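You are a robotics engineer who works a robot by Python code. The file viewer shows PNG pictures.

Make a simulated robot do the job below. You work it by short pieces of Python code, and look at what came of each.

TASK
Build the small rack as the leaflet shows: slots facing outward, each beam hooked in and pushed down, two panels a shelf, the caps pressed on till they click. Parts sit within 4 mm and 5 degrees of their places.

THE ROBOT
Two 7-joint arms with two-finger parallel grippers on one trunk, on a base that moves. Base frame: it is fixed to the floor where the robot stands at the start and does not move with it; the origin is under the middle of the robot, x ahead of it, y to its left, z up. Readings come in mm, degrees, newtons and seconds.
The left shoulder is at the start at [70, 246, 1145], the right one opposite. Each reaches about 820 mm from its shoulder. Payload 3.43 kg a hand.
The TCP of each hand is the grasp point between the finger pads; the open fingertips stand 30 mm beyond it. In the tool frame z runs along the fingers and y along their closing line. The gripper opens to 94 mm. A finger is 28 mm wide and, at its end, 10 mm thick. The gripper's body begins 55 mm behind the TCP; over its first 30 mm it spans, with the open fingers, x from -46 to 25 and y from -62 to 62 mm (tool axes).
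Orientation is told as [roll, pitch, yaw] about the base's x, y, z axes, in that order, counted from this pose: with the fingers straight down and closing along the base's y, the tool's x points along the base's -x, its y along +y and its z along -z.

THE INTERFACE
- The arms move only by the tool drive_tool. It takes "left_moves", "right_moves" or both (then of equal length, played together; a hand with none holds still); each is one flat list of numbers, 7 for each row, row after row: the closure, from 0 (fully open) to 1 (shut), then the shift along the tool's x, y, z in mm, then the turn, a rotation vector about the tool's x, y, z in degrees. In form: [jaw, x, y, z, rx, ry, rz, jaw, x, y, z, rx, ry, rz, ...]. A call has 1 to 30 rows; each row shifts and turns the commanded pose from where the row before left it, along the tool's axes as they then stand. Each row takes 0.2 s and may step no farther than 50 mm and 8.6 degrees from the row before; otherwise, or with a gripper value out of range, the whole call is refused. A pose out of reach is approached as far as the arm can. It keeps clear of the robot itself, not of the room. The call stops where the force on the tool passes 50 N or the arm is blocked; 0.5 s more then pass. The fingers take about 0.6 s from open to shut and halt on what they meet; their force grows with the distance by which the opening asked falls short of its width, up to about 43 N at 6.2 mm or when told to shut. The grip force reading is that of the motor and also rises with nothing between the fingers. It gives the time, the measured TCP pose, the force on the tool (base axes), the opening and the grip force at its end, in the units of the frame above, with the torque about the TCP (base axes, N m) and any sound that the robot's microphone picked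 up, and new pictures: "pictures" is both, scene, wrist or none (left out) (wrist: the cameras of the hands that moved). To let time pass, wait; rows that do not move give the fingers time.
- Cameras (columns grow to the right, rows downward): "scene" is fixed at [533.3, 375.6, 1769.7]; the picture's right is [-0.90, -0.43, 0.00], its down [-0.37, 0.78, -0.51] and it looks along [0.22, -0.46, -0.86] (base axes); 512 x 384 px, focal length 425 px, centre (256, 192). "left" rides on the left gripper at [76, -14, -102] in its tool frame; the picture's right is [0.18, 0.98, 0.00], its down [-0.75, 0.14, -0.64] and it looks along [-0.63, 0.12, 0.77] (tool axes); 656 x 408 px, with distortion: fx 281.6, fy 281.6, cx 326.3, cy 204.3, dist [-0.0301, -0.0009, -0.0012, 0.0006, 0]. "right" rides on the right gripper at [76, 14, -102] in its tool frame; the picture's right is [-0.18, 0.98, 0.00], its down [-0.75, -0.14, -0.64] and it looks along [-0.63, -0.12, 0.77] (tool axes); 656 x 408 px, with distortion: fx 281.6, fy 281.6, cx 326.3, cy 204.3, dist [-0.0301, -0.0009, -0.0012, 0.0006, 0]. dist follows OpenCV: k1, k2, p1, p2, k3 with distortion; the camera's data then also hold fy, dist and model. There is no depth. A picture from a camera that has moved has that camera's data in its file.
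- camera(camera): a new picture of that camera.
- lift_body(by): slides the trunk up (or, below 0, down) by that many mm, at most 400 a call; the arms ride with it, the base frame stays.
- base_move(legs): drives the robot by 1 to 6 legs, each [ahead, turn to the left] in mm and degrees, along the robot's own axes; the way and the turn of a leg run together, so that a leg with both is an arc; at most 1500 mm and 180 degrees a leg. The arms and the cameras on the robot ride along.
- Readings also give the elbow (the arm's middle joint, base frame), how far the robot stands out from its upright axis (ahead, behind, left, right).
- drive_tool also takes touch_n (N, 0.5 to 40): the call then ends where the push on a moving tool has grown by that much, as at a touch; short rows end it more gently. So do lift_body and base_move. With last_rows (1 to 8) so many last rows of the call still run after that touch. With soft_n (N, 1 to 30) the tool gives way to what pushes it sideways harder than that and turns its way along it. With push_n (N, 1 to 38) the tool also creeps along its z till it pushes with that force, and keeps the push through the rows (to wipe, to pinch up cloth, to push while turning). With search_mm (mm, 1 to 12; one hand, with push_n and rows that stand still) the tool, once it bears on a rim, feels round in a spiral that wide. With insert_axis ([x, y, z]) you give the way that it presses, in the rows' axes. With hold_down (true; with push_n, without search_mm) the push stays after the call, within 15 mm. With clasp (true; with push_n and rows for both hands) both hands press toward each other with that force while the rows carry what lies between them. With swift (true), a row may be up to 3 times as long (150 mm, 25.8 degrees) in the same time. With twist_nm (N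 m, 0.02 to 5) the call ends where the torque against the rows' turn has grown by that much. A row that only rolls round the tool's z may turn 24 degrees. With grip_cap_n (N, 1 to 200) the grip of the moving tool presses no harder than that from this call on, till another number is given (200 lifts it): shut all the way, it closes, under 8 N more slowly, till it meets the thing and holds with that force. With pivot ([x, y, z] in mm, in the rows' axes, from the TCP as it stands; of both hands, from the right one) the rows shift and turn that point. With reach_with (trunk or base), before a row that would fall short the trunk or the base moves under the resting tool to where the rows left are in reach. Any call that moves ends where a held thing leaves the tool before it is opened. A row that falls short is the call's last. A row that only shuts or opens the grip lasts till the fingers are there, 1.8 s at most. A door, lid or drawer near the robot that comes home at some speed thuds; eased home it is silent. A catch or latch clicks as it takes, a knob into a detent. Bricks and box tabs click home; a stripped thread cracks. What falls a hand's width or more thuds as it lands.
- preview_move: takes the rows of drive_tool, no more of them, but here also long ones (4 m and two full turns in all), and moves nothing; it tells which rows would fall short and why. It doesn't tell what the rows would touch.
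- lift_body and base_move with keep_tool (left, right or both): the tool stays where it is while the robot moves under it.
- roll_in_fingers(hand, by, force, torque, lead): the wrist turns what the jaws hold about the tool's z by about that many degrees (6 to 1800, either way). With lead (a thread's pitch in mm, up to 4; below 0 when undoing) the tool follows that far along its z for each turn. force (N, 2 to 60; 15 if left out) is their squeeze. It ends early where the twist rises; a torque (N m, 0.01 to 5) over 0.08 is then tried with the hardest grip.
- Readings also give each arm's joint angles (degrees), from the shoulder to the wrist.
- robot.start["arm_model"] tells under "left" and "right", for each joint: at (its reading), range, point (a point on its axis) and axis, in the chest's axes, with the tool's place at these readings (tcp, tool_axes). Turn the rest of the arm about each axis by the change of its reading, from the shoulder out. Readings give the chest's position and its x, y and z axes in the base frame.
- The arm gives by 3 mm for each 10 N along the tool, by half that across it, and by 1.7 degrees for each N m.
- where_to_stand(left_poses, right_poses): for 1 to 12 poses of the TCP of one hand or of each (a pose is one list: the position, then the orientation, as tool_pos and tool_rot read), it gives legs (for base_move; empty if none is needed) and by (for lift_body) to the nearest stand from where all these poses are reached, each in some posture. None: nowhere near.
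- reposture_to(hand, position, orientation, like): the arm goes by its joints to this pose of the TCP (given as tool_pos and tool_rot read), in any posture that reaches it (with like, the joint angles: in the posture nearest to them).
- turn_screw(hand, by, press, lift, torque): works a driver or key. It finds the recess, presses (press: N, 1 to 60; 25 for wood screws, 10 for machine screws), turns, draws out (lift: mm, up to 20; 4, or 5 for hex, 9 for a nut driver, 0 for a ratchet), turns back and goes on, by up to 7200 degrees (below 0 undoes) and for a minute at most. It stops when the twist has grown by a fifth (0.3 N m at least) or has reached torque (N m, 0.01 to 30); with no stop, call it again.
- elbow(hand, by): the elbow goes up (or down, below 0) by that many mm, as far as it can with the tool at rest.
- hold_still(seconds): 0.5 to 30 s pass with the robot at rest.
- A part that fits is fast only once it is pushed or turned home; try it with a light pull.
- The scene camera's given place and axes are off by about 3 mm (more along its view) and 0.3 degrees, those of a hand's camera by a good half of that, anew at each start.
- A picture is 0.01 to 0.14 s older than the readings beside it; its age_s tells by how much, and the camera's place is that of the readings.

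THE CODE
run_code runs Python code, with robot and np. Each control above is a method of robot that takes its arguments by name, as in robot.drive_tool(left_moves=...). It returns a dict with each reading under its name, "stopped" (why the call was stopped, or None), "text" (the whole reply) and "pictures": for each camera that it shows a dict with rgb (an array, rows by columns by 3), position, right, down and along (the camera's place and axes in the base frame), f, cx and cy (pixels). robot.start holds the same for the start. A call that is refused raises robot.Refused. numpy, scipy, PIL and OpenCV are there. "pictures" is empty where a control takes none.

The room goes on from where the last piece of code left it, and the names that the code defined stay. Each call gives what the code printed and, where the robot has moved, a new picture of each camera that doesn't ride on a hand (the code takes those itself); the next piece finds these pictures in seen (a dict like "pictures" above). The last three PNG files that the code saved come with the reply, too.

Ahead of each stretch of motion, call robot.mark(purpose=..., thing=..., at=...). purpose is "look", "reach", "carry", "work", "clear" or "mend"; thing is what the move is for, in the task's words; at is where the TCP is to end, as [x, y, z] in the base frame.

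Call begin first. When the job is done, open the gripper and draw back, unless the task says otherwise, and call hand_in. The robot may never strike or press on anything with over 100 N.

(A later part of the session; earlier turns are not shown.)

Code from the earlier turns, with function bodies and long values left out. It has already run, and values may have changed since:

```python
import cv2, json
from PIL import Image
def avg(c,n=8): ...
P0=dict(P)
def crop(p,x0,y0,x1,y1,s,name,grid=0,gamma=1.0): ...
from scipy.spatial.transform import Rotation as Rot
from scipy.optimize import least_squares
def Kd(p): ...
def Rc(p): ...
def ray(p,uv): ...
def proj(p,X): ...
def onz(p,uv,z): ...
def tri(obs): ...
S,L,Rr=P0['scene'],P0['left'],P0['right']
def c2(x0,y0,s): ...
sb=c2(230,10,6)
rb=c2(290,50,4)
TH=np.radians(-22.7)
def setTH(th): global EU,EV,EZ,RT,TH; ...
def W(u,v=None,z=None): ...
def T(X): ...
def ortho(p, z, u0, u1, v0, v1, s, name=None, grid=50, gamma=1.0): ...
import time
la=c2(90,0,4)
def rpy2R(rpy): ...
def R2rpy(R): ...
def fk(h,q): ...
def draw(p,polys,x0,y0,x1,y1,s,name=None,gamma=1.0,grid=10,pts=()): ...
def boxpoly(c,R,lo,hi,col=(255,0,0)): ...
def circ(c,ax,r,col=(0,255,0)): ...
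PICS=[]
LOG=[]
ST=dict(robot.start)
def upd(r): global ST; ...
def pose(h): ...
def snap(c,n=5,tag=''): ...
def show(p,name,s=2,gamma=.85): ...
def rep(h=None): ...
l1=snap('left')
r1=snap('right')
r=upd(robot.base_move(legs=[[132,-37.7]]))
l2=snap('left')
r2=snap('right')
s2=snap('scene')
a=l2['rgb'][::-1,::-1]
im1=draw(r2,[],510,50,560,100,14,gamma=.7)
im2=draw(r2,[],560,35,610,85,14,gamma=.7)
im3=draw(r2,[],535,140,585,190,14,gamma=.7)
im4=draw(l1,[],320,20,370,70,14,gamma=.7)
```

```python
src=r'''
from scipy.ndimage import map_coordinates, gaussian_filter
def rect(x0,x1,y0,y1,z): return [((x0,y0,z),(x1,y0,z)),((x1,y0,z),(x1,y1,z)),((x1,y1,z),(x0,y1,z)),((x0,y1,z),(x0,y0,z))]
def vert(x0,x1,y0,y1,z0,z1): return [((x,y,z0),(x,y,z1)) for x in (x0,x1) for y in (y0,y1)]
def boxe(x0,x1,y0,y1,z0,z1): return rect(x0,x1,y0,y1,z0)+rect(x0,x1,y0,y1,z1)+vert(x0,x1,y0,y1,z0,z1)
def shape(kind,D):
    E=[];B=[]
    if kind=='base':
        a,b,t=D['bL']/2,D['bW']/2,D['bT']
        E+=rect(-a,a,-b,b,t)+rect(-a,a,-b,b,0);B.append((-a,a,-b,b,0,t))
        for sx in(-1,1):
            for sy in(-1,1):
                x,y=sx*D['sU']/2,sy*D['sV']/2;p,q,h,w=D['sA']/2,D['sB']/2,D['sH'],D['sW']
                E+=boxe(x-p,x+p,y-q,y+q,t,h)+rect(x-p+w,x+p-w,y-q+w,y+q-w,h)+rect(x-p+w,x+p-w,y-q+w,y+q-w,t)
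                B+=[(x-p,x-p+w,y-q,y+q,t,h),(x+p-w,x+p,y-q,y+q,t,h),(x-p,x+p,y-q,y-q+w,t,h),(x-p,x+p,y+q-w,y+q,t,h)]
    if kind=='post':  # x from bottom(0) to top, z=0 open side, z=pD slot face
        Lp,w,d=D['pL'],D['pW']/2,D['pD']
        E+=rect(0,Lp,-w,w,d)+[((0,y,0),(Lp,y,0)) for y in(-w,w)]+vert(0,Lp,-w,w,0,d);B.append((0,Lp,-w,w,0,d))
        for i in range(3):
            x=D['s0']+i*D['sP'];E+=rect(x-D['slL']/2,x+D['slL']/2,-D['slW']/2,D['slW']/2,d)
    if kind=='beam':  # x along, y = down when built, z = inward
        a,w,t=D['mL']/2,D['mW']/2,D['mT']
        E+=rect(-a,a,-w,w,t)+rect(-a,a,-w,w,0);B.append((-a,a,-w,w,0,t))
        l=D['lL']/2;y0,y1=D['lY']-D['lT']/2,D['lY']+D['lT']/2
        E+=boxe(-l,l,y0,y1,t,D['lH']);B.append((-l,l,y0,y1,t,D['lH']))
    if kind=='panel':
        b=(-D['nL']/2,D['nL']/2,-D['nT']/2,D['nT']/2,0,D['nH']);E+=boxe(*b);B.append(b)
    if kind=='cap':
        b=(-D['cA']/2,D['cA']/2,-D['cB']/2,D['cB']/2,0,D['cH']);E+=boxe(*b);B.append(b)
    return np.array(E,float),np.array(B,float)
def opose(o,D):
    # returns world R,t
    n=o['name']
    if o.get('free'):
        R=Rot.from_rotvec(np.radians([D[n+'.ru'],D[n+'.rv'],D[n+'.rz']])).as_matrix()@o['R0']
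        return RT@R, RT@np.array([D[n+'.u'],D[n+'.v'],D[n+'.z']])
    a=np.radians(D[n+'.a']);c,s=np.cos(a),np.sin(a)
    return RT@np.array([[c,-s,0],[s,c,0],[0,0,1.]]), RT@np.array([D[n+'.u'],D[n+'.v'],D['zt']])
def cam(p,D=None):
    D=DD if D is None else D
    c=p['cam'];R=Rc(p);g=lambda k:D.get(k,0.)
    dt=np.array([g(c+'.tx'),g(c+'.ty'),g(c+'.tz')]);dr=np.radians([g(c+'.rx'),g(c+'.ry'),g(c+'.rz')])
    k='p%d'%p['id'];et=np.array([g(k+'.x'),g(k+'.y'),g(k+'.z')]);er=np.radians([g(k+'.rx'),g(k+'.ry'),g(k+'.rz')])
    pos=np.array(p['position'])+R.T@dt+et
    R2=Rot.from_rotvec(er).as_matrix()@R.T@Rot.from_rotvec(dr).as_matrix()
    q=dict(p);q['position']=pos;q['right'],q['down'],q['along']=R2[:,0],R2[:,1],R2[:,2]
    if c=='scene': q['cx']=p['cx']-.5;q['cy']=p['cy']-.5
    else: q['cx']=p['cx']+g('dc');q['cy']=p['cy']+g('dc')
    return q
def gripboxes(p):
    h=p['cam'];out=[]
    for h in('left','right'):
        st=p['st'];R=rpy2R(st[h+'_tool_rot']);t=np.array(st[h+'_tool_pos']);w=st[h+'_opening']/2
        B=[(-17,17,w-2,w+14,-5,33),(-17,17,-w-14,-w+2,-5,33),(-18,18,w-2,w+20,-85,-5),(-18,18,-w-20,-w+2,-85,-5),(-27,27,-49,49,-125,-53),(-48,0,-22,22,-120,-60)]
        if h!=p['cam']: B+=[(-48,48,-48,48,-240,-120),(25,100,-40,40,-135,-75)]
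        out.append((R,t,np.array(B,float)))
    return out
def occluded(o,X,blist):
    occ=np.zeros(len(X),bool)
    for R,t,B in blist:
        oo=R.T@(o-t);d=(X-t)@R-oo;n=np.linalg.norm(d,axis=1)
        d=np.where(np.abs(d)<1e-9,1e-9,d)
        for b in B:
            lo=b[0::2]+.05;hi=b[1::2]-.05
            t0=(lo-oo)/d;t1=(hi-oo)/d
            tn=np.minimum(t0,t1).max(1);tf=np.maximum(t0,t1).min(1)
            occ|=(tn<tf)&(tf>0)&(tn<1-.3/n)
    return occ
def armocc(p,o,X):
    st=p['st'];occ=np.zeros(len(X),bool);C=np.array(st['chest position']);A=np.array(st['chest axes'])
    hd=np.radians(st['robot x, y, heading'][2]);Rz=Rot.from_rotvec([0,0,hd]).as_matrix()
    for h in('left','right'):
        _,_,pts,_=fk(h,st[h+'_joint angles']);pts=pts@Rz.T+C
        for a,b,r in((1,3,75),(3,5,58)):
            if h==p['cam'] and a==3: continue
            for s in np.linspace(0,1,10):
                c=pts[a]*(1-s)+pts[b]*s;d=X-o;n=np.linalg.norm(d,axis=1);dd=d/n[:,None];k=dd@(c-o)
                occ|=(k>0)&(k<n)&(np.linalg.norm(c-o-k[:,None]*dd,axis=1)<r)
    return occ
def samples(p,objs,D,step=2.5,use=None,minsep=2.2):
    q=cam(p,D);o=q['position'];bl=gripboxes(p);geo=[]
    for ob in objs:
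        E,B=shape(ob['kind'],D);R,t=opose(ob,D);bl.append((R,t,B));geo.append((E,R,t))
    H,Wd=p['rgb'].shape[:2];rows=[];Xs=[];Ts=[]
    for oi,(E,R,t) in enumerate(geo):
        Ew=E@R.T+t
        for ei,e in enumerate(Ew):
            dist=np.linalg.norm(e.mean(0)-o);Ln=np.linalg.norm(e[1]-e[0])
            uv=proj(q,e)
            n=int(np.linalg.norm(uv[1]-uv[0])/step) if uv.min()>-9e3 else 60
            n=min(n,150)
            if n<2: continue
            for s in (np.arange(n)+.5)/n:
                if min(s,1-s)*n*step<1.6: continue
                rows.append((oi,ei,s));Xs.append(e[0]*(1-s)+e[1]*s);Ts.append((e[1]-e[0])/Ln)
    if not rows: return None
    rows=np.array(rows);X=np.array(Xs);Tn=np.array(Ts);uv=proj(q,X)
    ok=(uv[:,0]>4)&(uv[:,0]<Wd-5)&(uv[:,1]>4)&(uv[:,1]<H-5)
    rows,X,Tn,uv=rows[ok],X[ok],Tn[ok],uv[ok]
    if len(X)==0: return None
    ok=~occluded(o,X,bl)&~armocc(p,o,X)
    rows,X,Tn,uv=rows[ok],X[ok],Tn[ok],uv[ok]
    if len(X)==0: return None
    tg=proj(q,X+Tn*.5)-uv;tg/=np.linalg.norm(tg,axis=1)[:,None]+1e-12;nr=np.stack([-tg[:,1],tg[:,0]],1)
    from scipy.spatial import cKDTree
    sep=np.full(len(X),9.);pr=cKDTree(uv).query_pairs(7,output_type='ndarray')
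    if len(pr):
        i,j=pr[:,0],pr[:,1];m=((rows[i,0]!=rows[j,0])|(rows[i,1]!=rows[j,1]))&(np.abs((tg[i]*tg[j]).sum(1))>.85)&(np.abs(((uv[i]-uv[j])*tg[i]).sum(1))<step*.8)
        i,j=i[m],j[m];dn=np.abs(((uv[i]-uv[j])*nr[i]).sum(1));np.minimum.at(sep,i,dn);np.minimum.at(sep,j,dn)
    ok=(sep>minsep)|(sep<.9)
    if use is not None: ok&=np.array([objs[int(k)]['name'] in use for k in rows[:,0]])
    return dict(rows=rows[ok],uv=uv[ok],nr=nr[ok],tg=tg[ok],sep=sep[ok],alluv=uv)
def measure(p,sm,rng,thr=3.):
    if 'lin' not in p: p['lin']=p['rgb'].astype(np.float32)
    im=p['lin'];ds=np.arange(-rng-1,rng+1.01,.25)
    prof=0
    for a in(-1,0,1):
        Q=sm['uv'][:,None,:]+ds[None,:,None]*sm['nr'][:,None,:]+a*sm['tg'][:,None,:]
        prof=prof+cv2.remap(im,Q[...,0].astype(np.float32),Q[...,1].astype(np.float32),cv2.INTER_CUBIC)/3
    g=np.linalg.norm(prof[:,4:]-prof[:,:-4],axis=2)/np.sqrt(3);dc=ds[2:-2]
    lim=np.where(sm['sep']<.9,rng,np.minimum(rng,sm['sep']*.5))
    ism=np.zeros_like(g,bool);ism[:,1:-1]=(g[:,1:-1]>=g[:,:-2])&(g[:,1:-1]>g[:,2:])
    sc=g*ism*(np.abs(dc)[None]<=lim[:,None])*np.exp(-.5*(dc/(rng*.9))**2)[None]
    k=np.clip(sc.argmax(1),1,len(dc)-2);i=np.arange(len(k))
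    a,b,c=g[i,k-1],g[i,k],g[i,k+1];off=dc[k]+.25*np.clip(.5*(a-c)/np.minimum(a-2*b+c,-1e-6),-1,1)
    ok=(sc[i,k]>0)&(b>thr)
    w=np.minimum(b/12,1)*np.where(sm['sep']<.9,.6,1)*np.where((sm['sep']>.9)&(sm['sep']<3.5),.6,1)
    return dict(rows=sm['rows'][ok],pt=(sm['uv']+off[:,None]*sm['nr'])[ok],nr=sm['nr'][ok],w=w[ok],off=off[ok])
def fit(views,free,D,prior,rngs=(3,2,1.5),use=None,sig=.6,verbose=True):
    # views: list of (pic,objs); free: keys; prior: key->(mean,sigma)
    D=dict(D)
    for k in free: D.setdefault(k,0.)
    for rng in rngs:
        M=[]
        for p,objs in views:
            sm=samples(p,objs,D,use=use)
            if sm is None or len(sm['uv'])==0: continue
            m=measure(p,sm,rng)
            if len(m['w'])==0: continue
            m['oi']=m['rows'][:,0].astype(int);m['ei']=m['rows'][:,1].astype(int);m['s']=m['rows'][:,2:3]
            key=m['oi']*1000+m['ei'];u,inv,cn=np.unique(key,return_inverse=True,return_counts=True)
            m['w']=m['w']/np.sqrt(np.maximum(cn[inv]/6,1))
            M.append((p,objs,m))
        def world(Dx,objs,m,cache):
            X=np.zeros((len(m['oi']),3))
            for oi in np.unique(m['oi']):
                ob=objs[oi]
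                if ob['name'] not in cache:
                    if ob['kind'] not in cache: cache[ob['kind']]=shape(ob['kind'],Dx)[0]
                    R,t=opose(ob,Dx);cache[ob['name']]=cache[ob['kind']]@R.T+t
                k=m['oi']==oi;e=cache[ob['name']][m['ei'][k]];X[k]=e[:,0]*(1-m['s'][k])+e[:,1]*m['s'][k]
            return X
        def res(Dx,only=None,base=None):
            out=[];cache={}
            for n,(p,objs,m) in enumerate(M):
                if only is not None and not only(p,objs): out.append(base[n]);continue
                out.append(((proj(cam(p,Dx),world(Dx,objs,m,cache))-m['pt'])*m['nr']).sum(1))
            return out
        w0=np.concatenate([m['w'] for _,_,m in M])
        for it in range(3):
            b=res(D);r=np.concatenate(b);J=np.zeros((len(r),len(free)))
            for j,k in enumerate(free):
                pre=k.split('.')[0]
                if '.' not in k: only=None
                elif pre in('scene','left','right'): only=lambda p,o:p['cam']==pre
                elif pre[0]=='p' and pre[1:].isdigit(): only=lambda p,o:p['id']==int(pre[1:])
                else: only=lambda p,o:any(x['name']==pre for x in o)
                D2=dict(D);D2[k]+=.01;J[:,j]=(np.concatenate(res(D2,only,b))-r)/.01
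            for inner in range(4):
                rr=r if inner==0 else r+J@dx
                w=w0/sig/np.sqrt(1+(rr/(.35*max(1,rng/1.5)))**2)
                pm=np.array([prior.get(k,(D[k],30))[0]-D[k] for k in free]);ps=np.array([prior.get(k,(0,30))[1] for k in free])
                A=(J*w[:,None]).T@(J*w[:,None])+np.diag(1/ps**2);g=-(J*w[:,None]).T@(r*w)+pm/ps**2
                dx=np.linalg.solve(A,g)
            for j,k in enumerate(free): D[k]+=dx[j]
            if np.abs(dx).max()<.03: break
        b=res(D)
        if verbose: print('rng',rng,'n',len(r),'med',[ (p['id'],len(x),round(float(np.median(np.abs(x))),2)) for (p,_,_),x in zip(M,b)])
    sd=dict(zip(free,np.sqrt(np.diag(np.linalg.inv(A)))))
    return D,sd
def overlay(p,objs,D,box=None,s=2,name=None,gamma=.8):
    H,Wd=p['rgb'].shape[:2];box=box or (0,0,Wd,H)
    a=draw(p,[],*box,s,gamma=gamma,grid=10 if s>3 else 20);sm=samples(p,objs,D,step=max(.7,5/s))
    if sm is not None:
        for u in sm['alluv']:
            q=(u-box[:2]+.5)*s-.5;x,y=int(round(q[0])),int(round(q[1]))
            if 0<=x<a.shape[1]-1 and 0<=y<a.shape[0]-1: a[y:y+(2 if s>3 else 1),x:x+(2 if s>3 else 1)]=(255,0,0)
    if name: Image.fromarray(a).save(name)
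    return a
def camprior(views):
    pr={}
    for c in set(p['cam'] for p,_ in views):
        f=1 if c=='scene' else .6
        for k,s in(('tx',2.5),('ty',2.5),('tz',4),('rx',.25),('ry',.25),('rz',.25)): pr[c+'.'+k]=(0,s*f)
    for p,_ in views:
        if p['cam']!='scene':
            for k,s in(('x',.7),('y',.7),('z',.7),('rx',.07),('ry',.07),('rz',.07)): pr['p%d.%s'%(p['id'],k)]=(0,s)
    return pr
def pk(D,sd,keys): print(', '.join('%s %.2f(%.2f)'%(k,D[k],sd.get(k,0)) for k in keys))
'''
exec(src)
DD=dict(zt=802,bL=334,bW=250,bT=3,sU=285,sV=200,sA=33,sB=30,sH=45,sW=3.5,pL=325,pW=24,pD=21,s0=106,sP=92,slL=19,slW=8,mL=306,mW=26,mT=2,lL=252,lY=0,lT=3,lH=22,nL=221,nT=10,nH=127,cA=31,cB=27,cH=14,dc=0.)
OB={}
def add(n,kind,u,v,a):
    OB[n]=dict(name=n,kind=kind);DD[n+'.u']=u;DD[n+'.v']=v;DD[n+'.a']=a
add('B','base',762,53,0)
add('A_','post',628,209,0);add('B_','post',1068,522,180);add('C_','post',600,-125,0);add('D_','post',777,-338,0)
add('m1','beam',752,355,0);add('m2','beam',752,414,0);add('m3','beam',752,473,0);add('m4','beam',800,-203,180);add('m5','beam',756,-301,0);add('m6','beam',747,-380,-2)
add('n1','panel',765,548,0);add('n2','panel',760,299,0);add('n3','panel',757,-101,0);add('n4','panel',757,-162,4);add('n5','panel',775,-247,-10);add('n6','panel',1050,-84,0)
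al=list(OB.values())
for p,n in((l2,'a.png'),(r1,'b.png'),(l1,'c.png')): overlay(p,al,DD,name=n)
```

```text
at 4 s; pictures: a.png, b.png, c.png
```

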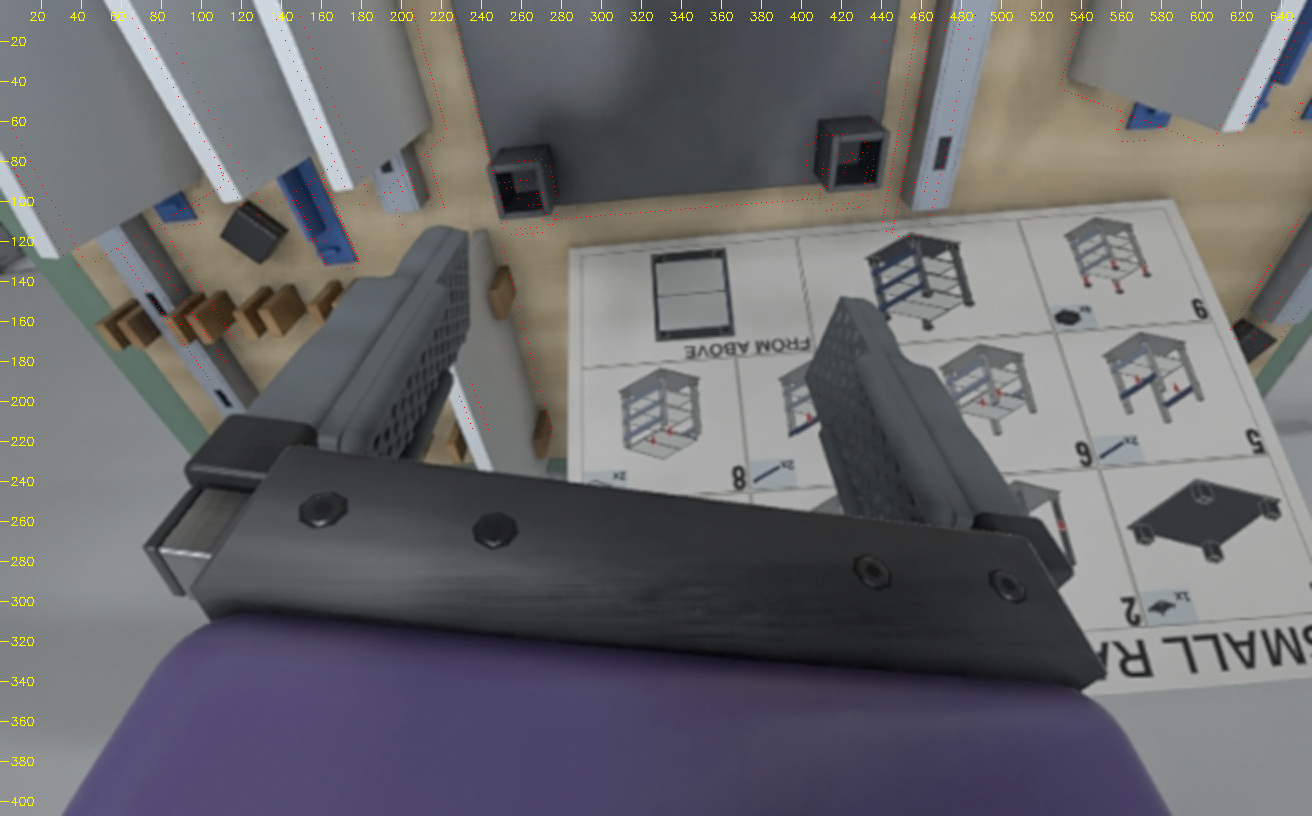

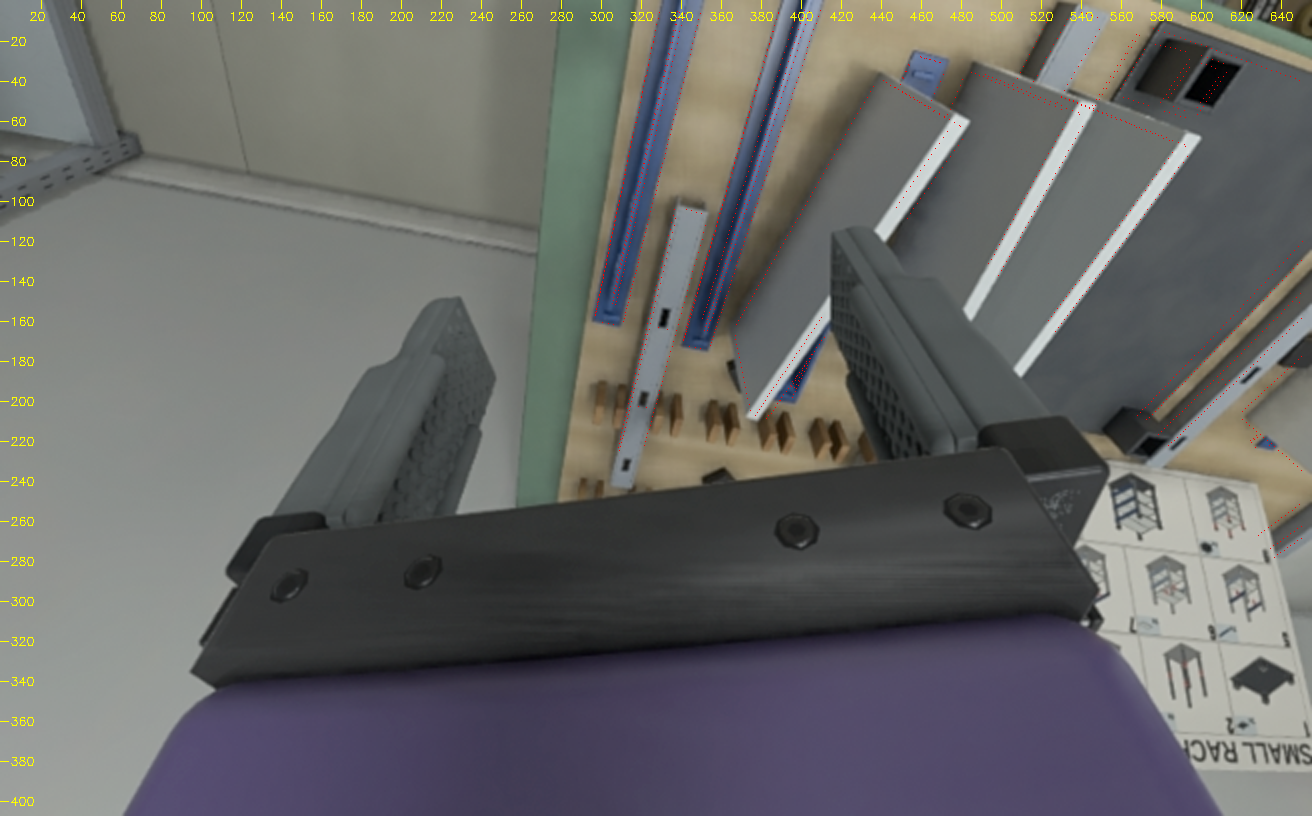

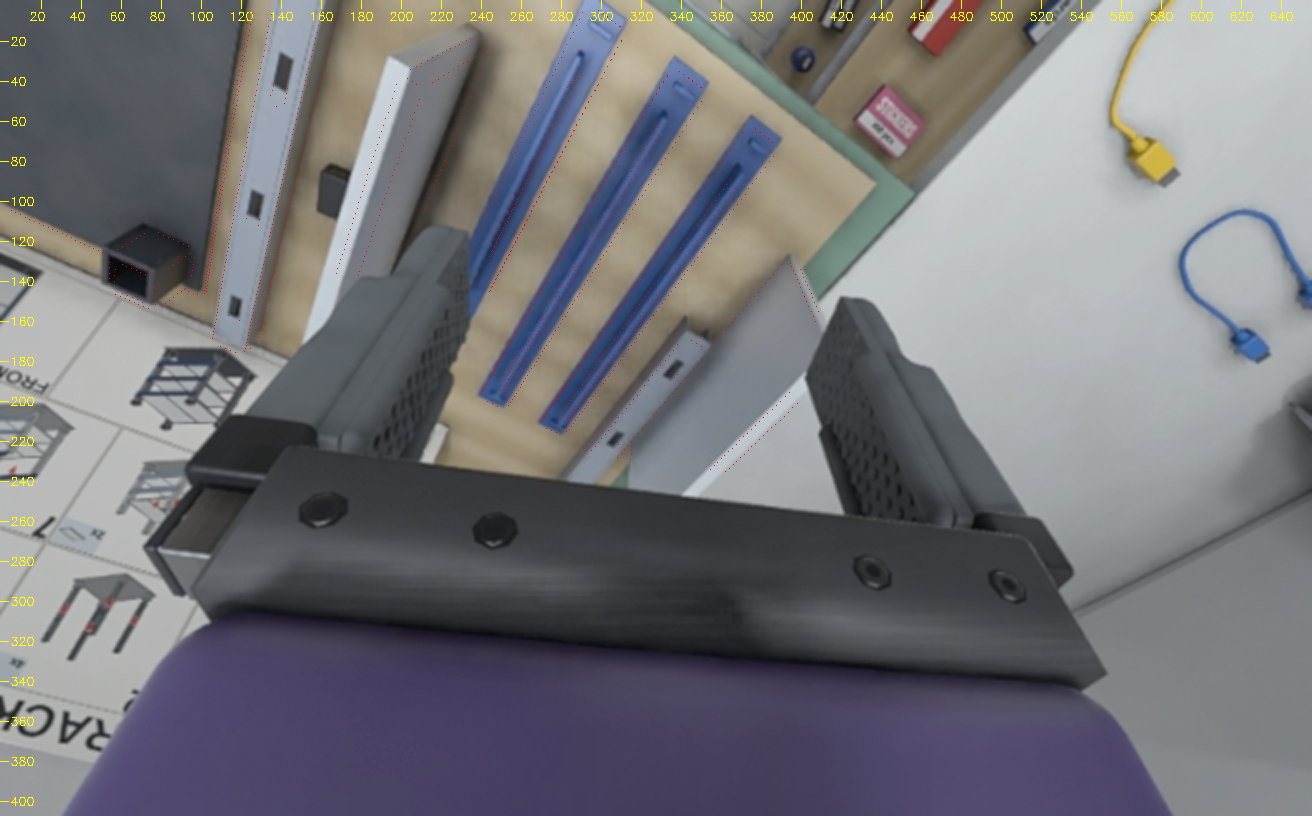

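```python
sC=c2(30,140,5); two=c2(0,0,2)
OBS={
'm2nr':[(S,sC(1008,791)),(L,la(905,561)),(l1,two(674,57))],'m2nl':[(S,sC(970,828)),(L,la(958,593)),(l1,two(708,82))],
'm3nr':[(S,sC(910,877)),(L,la(1028,634)),(l1,two(752,115))],'m3nl':[(S,sC(868,914)),(L,la(1079,663)),(l1,two(781,138))],
'm3fr':[(S,sC(527,424)),(l1,two(539,421))],'m3fl':[(S,sC(487,452)),(l1,two(561,433))],
'm6nr':[(S,sb(1246,662)),(Rr,rb(276,85)),(r2,c2(510,50,14)(170,250))],'m6nl':[(S,sb(1213,690)),(Rr,rb(343,102)),(r2,c2(510,50,14)(440,148))],
'm5nr':[(S,sb(1140,729)),(Rr,rb(452,152)),(r2,c2(560,35,14)(212,238))],'m5nl':[(S,sb(1108,757)),(Rr,rb(515,167)),(r2,c2(560,35,14)(500,127))],
'm5fl':[(Rr,rb(287,720)),(r1,two(708,351)),(l2,two(197,219))],'m6fl':[(Rr,rb(138,686)),(r1,two(619,326))],
'A1':[(S,sC(1127,350)),(l1,two(283,72)),(Rr,rb(1347,640)),(L,la(292,596))],
'A2':[(S,sC(1011,236)),(l1,two(256,204)),(Rr,rb(1211,761)),(r1,two(1251,375))],
'A3':[(S,sC(900,128)),(l1,two(235,306)),(Rr,rb(1093,861)),(l2,two(942,153)),(r1,two(1179,443))],
'B3':[(S,sC(564,668)),(l1,two(673,369))],'B2':[(S,sC(456,535)),(l1,two(615,439))],
'D1':[(r1,two(664,317)),(r2,two(1118,397)),(Rr,rb(217,683))],
'D2':[(r1,two(643,399)),(r2,two(1114,457)),(S,sb(634,283)),(l2,two(155,303))],
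'D3':[(r1,two(626,465)),(r2,two(1110,507)),(S,sb(509,196)),(l2,two(222,398))],
'sFL':[(S,sC(991,48)),(l2,(428.5,80.5)),(l1,two(128,275))],
'sFR':[(S,sb(312,607)),(l2,(259.5,95))],
'sNR':[(S,sb(762,977)),(Rr,rb(1105,375)),(r1,two(1212,82))],
'sNL':[(s2,c2(0,0,3)(907,661)),(L,la(140,253))],
'P3n':[(S,sb(856,752)),(Rr,rb(1054,518)),(r1,two(1193,135))],'P3f':[(S,sb(472,465)),(l2,two(344,190))],
'P4n':[(S,sb(957,667)),(Rr,rb(886,483)),(r1,two(1088,102))],'P4f':[(S,sb(558,404)),(l2,two(232,201))],
'P5n':[(S,sb(1007,572)),(r1,two(962,117))],'P5f':[(S,sb(697,268)),(l2,two(48,258)),(r1,two(753,419))],
'P2n':[(S,sC(1104,463)),(l1,two(399,60))],'P2f':[(S,sC(793,149)),(l2,two(1232,130))],
'bNR':[(S,sb(824,1034)),(Rr,rb(1031,263))],'bNL':[(s2,c2(0,0,3)(906,718)),(L,la(308,197))],'bFL':[(S,sC(932,94)),(l1,two(202,290))],
}
views=[(p,al) for p in (S,L,Rr,l1,r1,l2,r2,s2)]
pr=camprior(views); ck=list(pr); names=list(OBS)
x0=np.concatenate([np.zeros(len(ck))]+[tri(OBS[n])[0] for n in names])
def f(x):
    D=dict(DD);D.update(zip(ck,x));X=x[len(ck):].reshape(-1,3);cs={p['id']:cam(p,D) for p,_ in views}
    r=[(proj(cs[p['id']],X[i])[0]-uv)/.5 for i,n in enumerate(names) for p,uv in OBS[n]]
    return np.concatenate(r+[x[:len(ck)]/np.array([pr[k][1] for k in ck])])
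so=least_squares(f,x0,loss='soft_l1');DD.update(zip(ck,so.x));X=so.x[len(ck):].reshape(-1,3)
print(np.abs(so.fun).max(),np.median(np.abs(so.fun)))
pk(DD,{},[k for k in ck if k[0]!='p'])
PT={n:T(x) for n,x in zip(names,X)}
for n in names: print(n,PT[n])
```

```text
2.049350450211193 0.16766313043012815
right.tx 0.56(0.00), right.ty 0.49(0.00), right.tz 1.19(0.00), right.rx -0.03(0.00), right.ry 0.06(0.00), right.rz -0.00(0.00), left.tx 0.21(0.00), left.ty 0.79(0.00), left.tz 0.88(0.00), left.rx -0.05(0.00), left.ry 0.00(0.00), left.rz -0.02(0.00), scene.tx 0.64(0.00), scene.ty 0.20(0.00), scene.tz 1.21(0.00), scene.rx 0.10(0.00), scene.ry 0.26(0.00), scene.rz 0.15(0.00)
m2nr [595.1 399.  811. ]
m2nl [594.5 423.  812.2]
m3nr [594.5 456.6 811.8]
m3nl [594.6 480.9 811.6]
m3fr [897.7 457.4 809.6]
m3fl [897.6 480.5 811.7]
m6nr [ 592.7 -386.7  810.4]
m6nl [ 593.2 -360.8  810.8]
m5nr [ 601.7 -315.   810.1]
m5nl [ 601.5 -289.4  811.6]
m5fl [ 905.2 -289.   810.5]
m6fl [ 894.6 -374.6  812.8]
A1 [718.4 213.8 833.7]
A2 [808.  214.  833.9]
A3 [897.3 213.6 834.3]
B3 [769.3 516.7 832.7]
B2 [859.  516.9 832.8]
D1 [ 865.5 -340.1  833.1]
D2 [ 955.6 -339.9  833.2]
D3 [1046.  -339.9  833.3]
sFL [891.9 155.6 856. ]
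sFR [891.7 -42.2 859.3]
sNR [614.  -44.2 854.7]
sNL [616.9 151.8 845.3]
P3n [ 640.2 -105.7  933.9]
P3f [ 860.9 -105.6  931.3]
P4n [ 640.  -172.4  934.1]
P4f [ 860.4 -161.   932.4]
P5n [ 661.1 -231.4  933.4]
P5f [ 877.2 -272.2  935. ]
P2n [649.3 290.1 919. ]
P2f [863.8 295.4 934. ]
bNR [590.  -69.2 812.9]
bNL [586.9 181.5 819.6]
bFL [916.9 180.2 812.4]
at 4 s; pictures: none, as the robot has not moved
```

```python
DD.update(zt=809,bL=327,bW=250,bT=3,sU=278,sV=198,sA=32,sB=31,sH=47,pL=318,pW=24,pD=24,s0=105,sP=90,mL=303,mW=25,nL=220,nH=124)
for n,(u,v,a) in dict(B=(753,55.5,0),A_=(613,214,0),B_=(1054,517,180),C_=(598,-131,0),D_=(761,-340,0),m1=(746,353,0),m2=(746,411,0),m3=(746,469,0),m4=(792,-207,180),m5=(753,-302,0),m6=(744,-381,-2.6),n1=(757,547,0),n2=(753,295,0),n3=(750,-105.6,0),n4=(750,-166.7,3),n5=(769,-252,-10.7),n6=(1040,-88,0)).items():
    DD[n+'.u'],DD[n+'.v'],DD[n+'.a']=u,v,a
dims=[k for k in DD if '.' not in k and k not in('cA','cB','cH','dc')]
ok_=[n+'.'+k for n in OB for k in 'uva']
pr=camprior(views)
for k in dims: pr[k]=(DD[k],4)
for k in('bT','mT','lT','sW'): pr[k]=(DD[k],.7)
pr['lY']=(0,1)
t0=time.time()
D1,sd=fit(views,list(camprior(views))+dims+ok_,DD,pr,rngs=(4,3,2,1.5,1.5));print(time.time()-t0)
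pk(D1,sd,dims)
for n in OB: pk(D1,sd,[n+'.'+k for k in 'uva'])
pk(D1,sd,[k for k in ck if k[0]!='p'])
overlay(l2,al,D1,(0,0,656,250),2.4,'a.png');overlay(r1,al,D1,(280,0,656,260),4,'b.png');overlay(l1,al,D1,(40,0,420,260),4,'c.png');
```

```text
rng 4 n 8522 med [(0, 1629, 0.09), (1, 574, 0.15), (2, 799, 0.14), (3, 1436, 0.14), (4, 1555, 0.14), (6, 888, 0.14), (7, 360, 0.22), (8, 1281, 0.09)]
rng 3 n 8628 med [(0, 1677, 0.08), (1, 514, 0.14), (2, 848, 0.13), (3, 1419, 0.14), (4, 1517, 0.14), (6, 878, 0.14), (7, 448, 0.25), (8, 1327, 0.09)]
rng 2 n 8547 med [(0, 1671, 0.08), (1, 512, 0.13), (2, 837, 0.13), (3, 1427, 0.14), (4, 1469, 0.14), (6, 867, 0.12), (7, 446, 0.22), (8, 1318, 0.09)]
rng 1.5 n 8518 med [(0, 1674, 0.08), (1, 510, 0.13), (2, 821, 0.12), (3, 1430, 0.13), (4, 1460, 0.13), (6, 861, 0.12), (7, 440, 0.19), (8, 1322, 0.09)]
rng 1.5 n 8568 med [(0, 1672, 0.08), (1, 509, 0.13), (2, 822, 0.12), (3, 1445, 0.13), (4, 1497, 0.14), (6, 862, 0.13), (7, 440, 0.19), (8, 1321, 0.08)]
14.253666639328003
zt 810.10(1.60), bL 328.78(0.76), bW 249.17(0.64), bT 4.57(0.29), sU 279.70(0.60), sV 200.09(0.45), sA 31.85(0.18), sB 31.72(0.19), sH 44.50(0.31), sW 3.59(0.12), pL 321.04(0.85), pW 24.05(0.16), pD 22.98(0.20), s0 106.33(0.73), sP 90.00(4.00), slL 19.44(1.01), slW 7.53(0.25), mL 304.05(0.70), mW 26.09(0.18), mT 1.24(0.29), lL 249.22(1.38), lY -1.05(0.16), lT 2.85(0.26), lH 23.51(0.54), nL 220.12(0.52), nT 9.90(0.12), nH 123.76(0.32)
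B.u 754.05(1.21), B.v 55.84(0.98), B.a 0.03(0.09)
A_.u 612.56(1.21), A_.v 214.59(1.08), A_.a -0.09(0.10)
B_.u 1054.47(1.96), B_.v 517.25(1.81), B_.a 180.01(0.14)
C_.u 597.39(1.10), C_.v -129.62(0.87), C_.a 0.13(0.11)
D_.u 771.51(1.28), D_.v -339.25(1.07), D_.a 0.13(0.18)
m1.u 746.28(1.37), m1.v 353.75(1.30), m1.a 0.02(0.15)
m2.u 746.47(1.42), m2.v 411.68(1.39), m2.a 0.03(0.14)
m3.u 746.57(1.46), m3.v 469.69(1.48), m3.a 0.05(0.15)
m4.u 796.15(1.30), m4.v -209.58(1.03), m4.a 178.84(0.18)
m5.u 753.54(1.22), m5.v -301.60(1.00), m5.a 0.10(0.14)
m6.u 744.55(1.24), m6.v -379.44(1.05), m6.a -2.30(0.16)
n1.u 752.35(1.59), n1.v 543.56(1.60), n1.a 0.31(0.18)
n2.u 755.21(1.30), n2.v 295.05(1.21), n2.a 0.16(0.13)
n3.u 750.45(1.17), n3.v -104.88(0.93), n3.a 0.27(0.17)
n4.u 750.78(1.17), n4.v -165.71(0.93), n4.a 3.31(0.16)
n5.u 769.76(1.20), n5.v -251.81(0.98), n5.a -10.70(0.14)
n6.u 1041.48(2.03), n6.v -88.89(1.24), n6.a -0.01(0.35)
right.tx 0.93(1.05), right.ty 0.37(1.07), right.tz 2.24(1.37), right.rx -0.09(0.08), right.ry 0.10(0.08), right.rz -0.07(0.08), left.tx -0.09(1.03), left.ty 1.03(1.07), left.tz 1.47(1.42), left.rx -0.05(0.08), left.ry 0.04(0.07), left.rz 0.04(0.07), scene.tx 1.77(1.68), scene.ty -0.29(1.61), scene.tz -0.06(1.92), scene.rx 0.10(0.08), scene.ry 0.17(0.08), scene.rz 0.18(0.08)
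at 4 s; pictures: a.png, b.png, c.png
```

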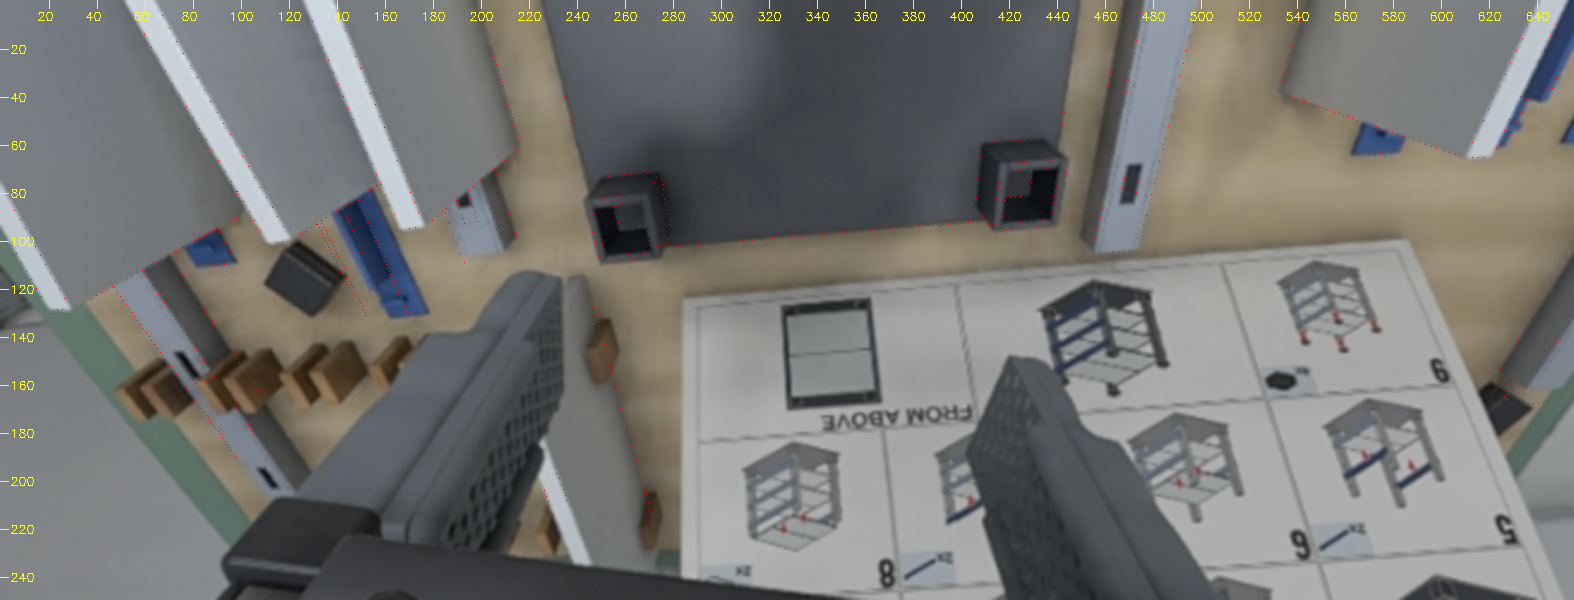

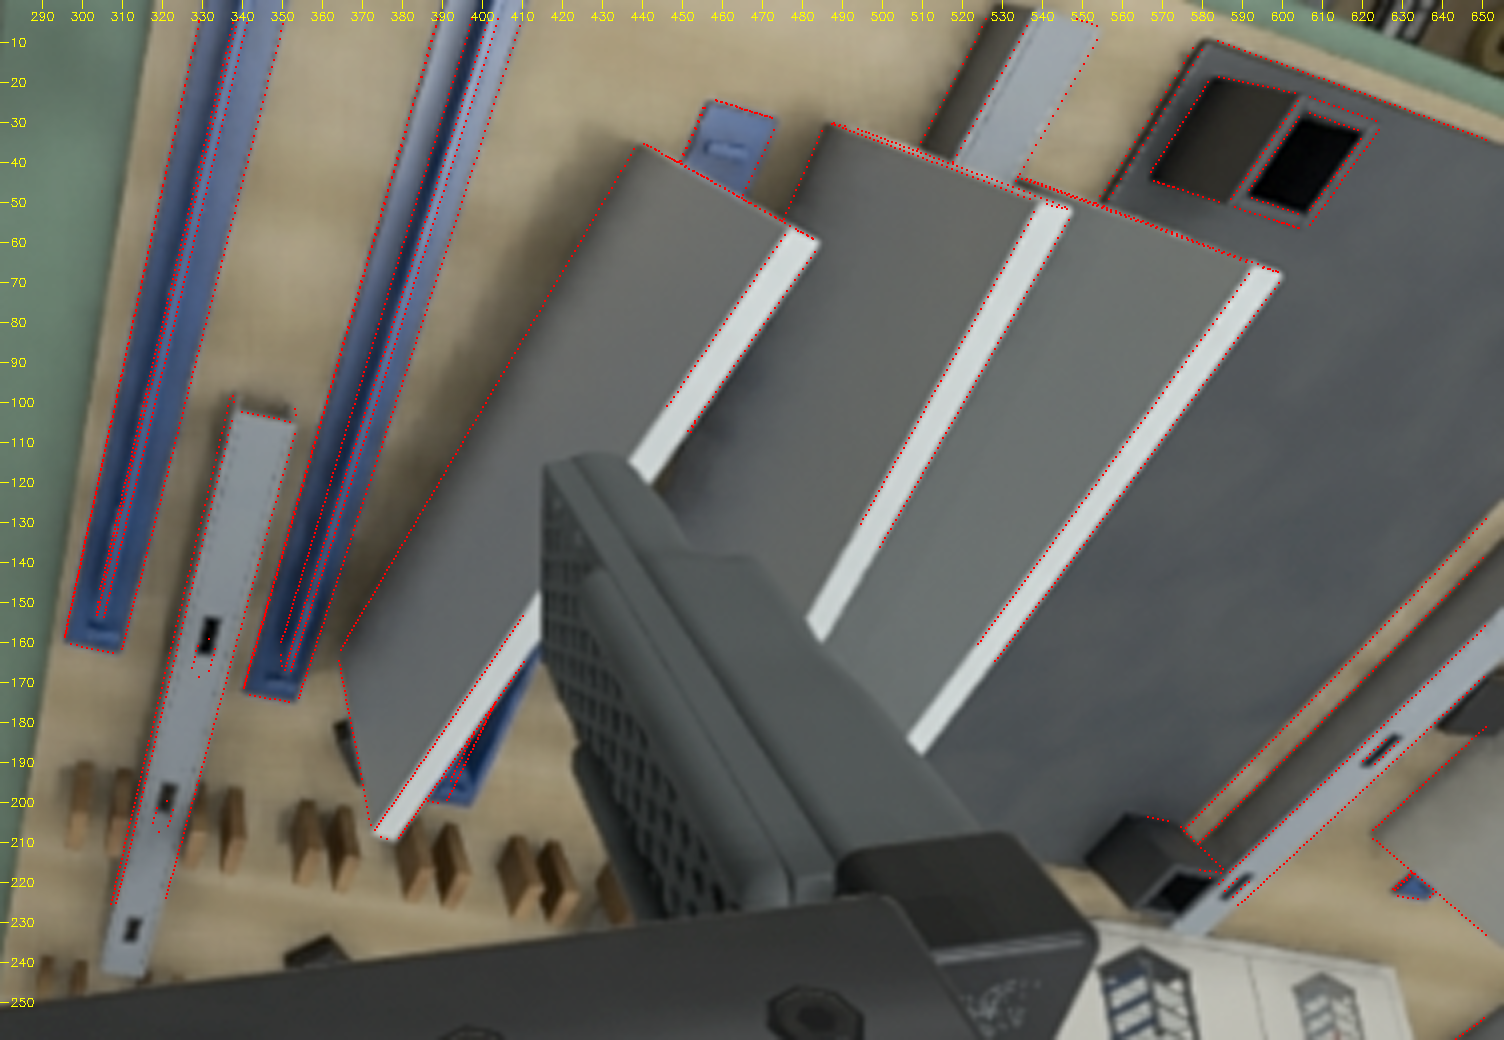

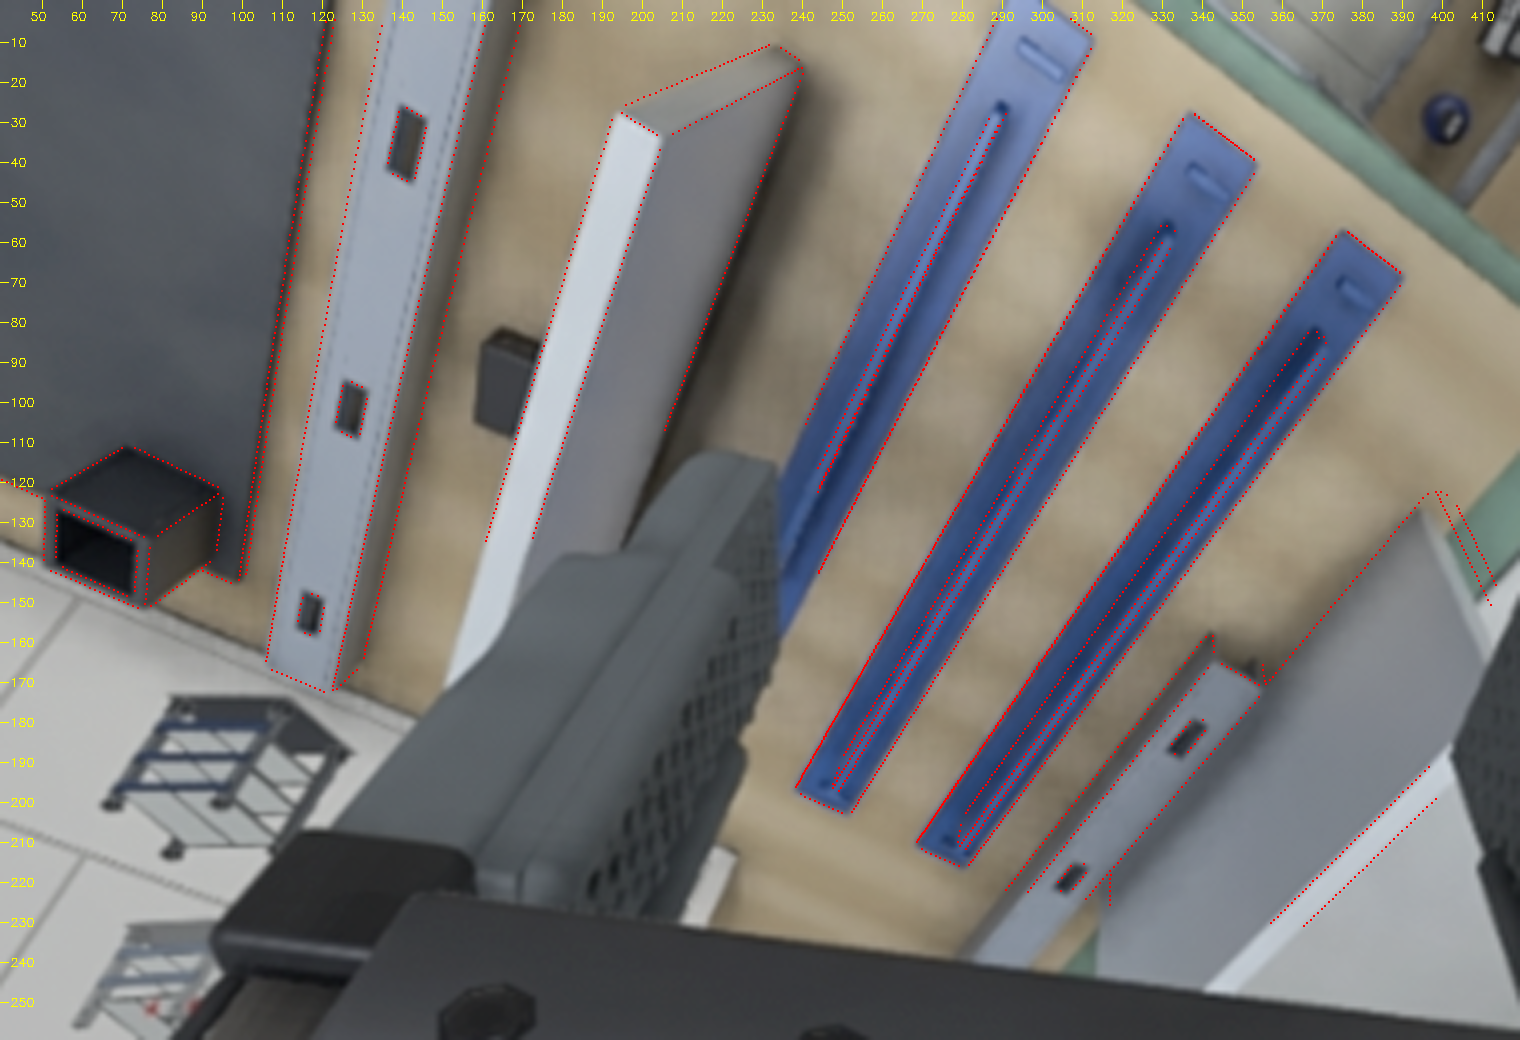

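```python
DD.update(D1)
rows=[]
def strip(p,z,v,u0=570,u1=1120,w=35,s=2.6):
    a=ortho(cam(p),z,u0,u1,v-w,v+w,s,None,0,.8)
    a=np.ascontiguousarray(np.rot90(a,-1))
    for u in range(580,u1,20):
        x=int((u-u0)*s);cv2.line(a,(x,0),(x,8),(255,255,0),1);cv2.putText(a,str(u),(x-14,20),0,.38,(255,255,0),1)
    return a
Image.fromarray(np.vstack([strip(s2,833,214),strip(L,833,214),strip(s2,833,517),strip(S,833,-130),strip(l2,833,-130),strip(Rr,833,-130),strip(r1,833,-339),strip(r2,833,-339)])).save('a.png')
Image.fromarray(np.vstack([strip(s2,934,543),strip(l1,934,543),strip(l1,810,543),strip(l2,812,-200),strip(r1,812,-200),strip(S,812,-200)])).save('b.png')
```

```text
at 4 s; pictures: a.png, b.png
```

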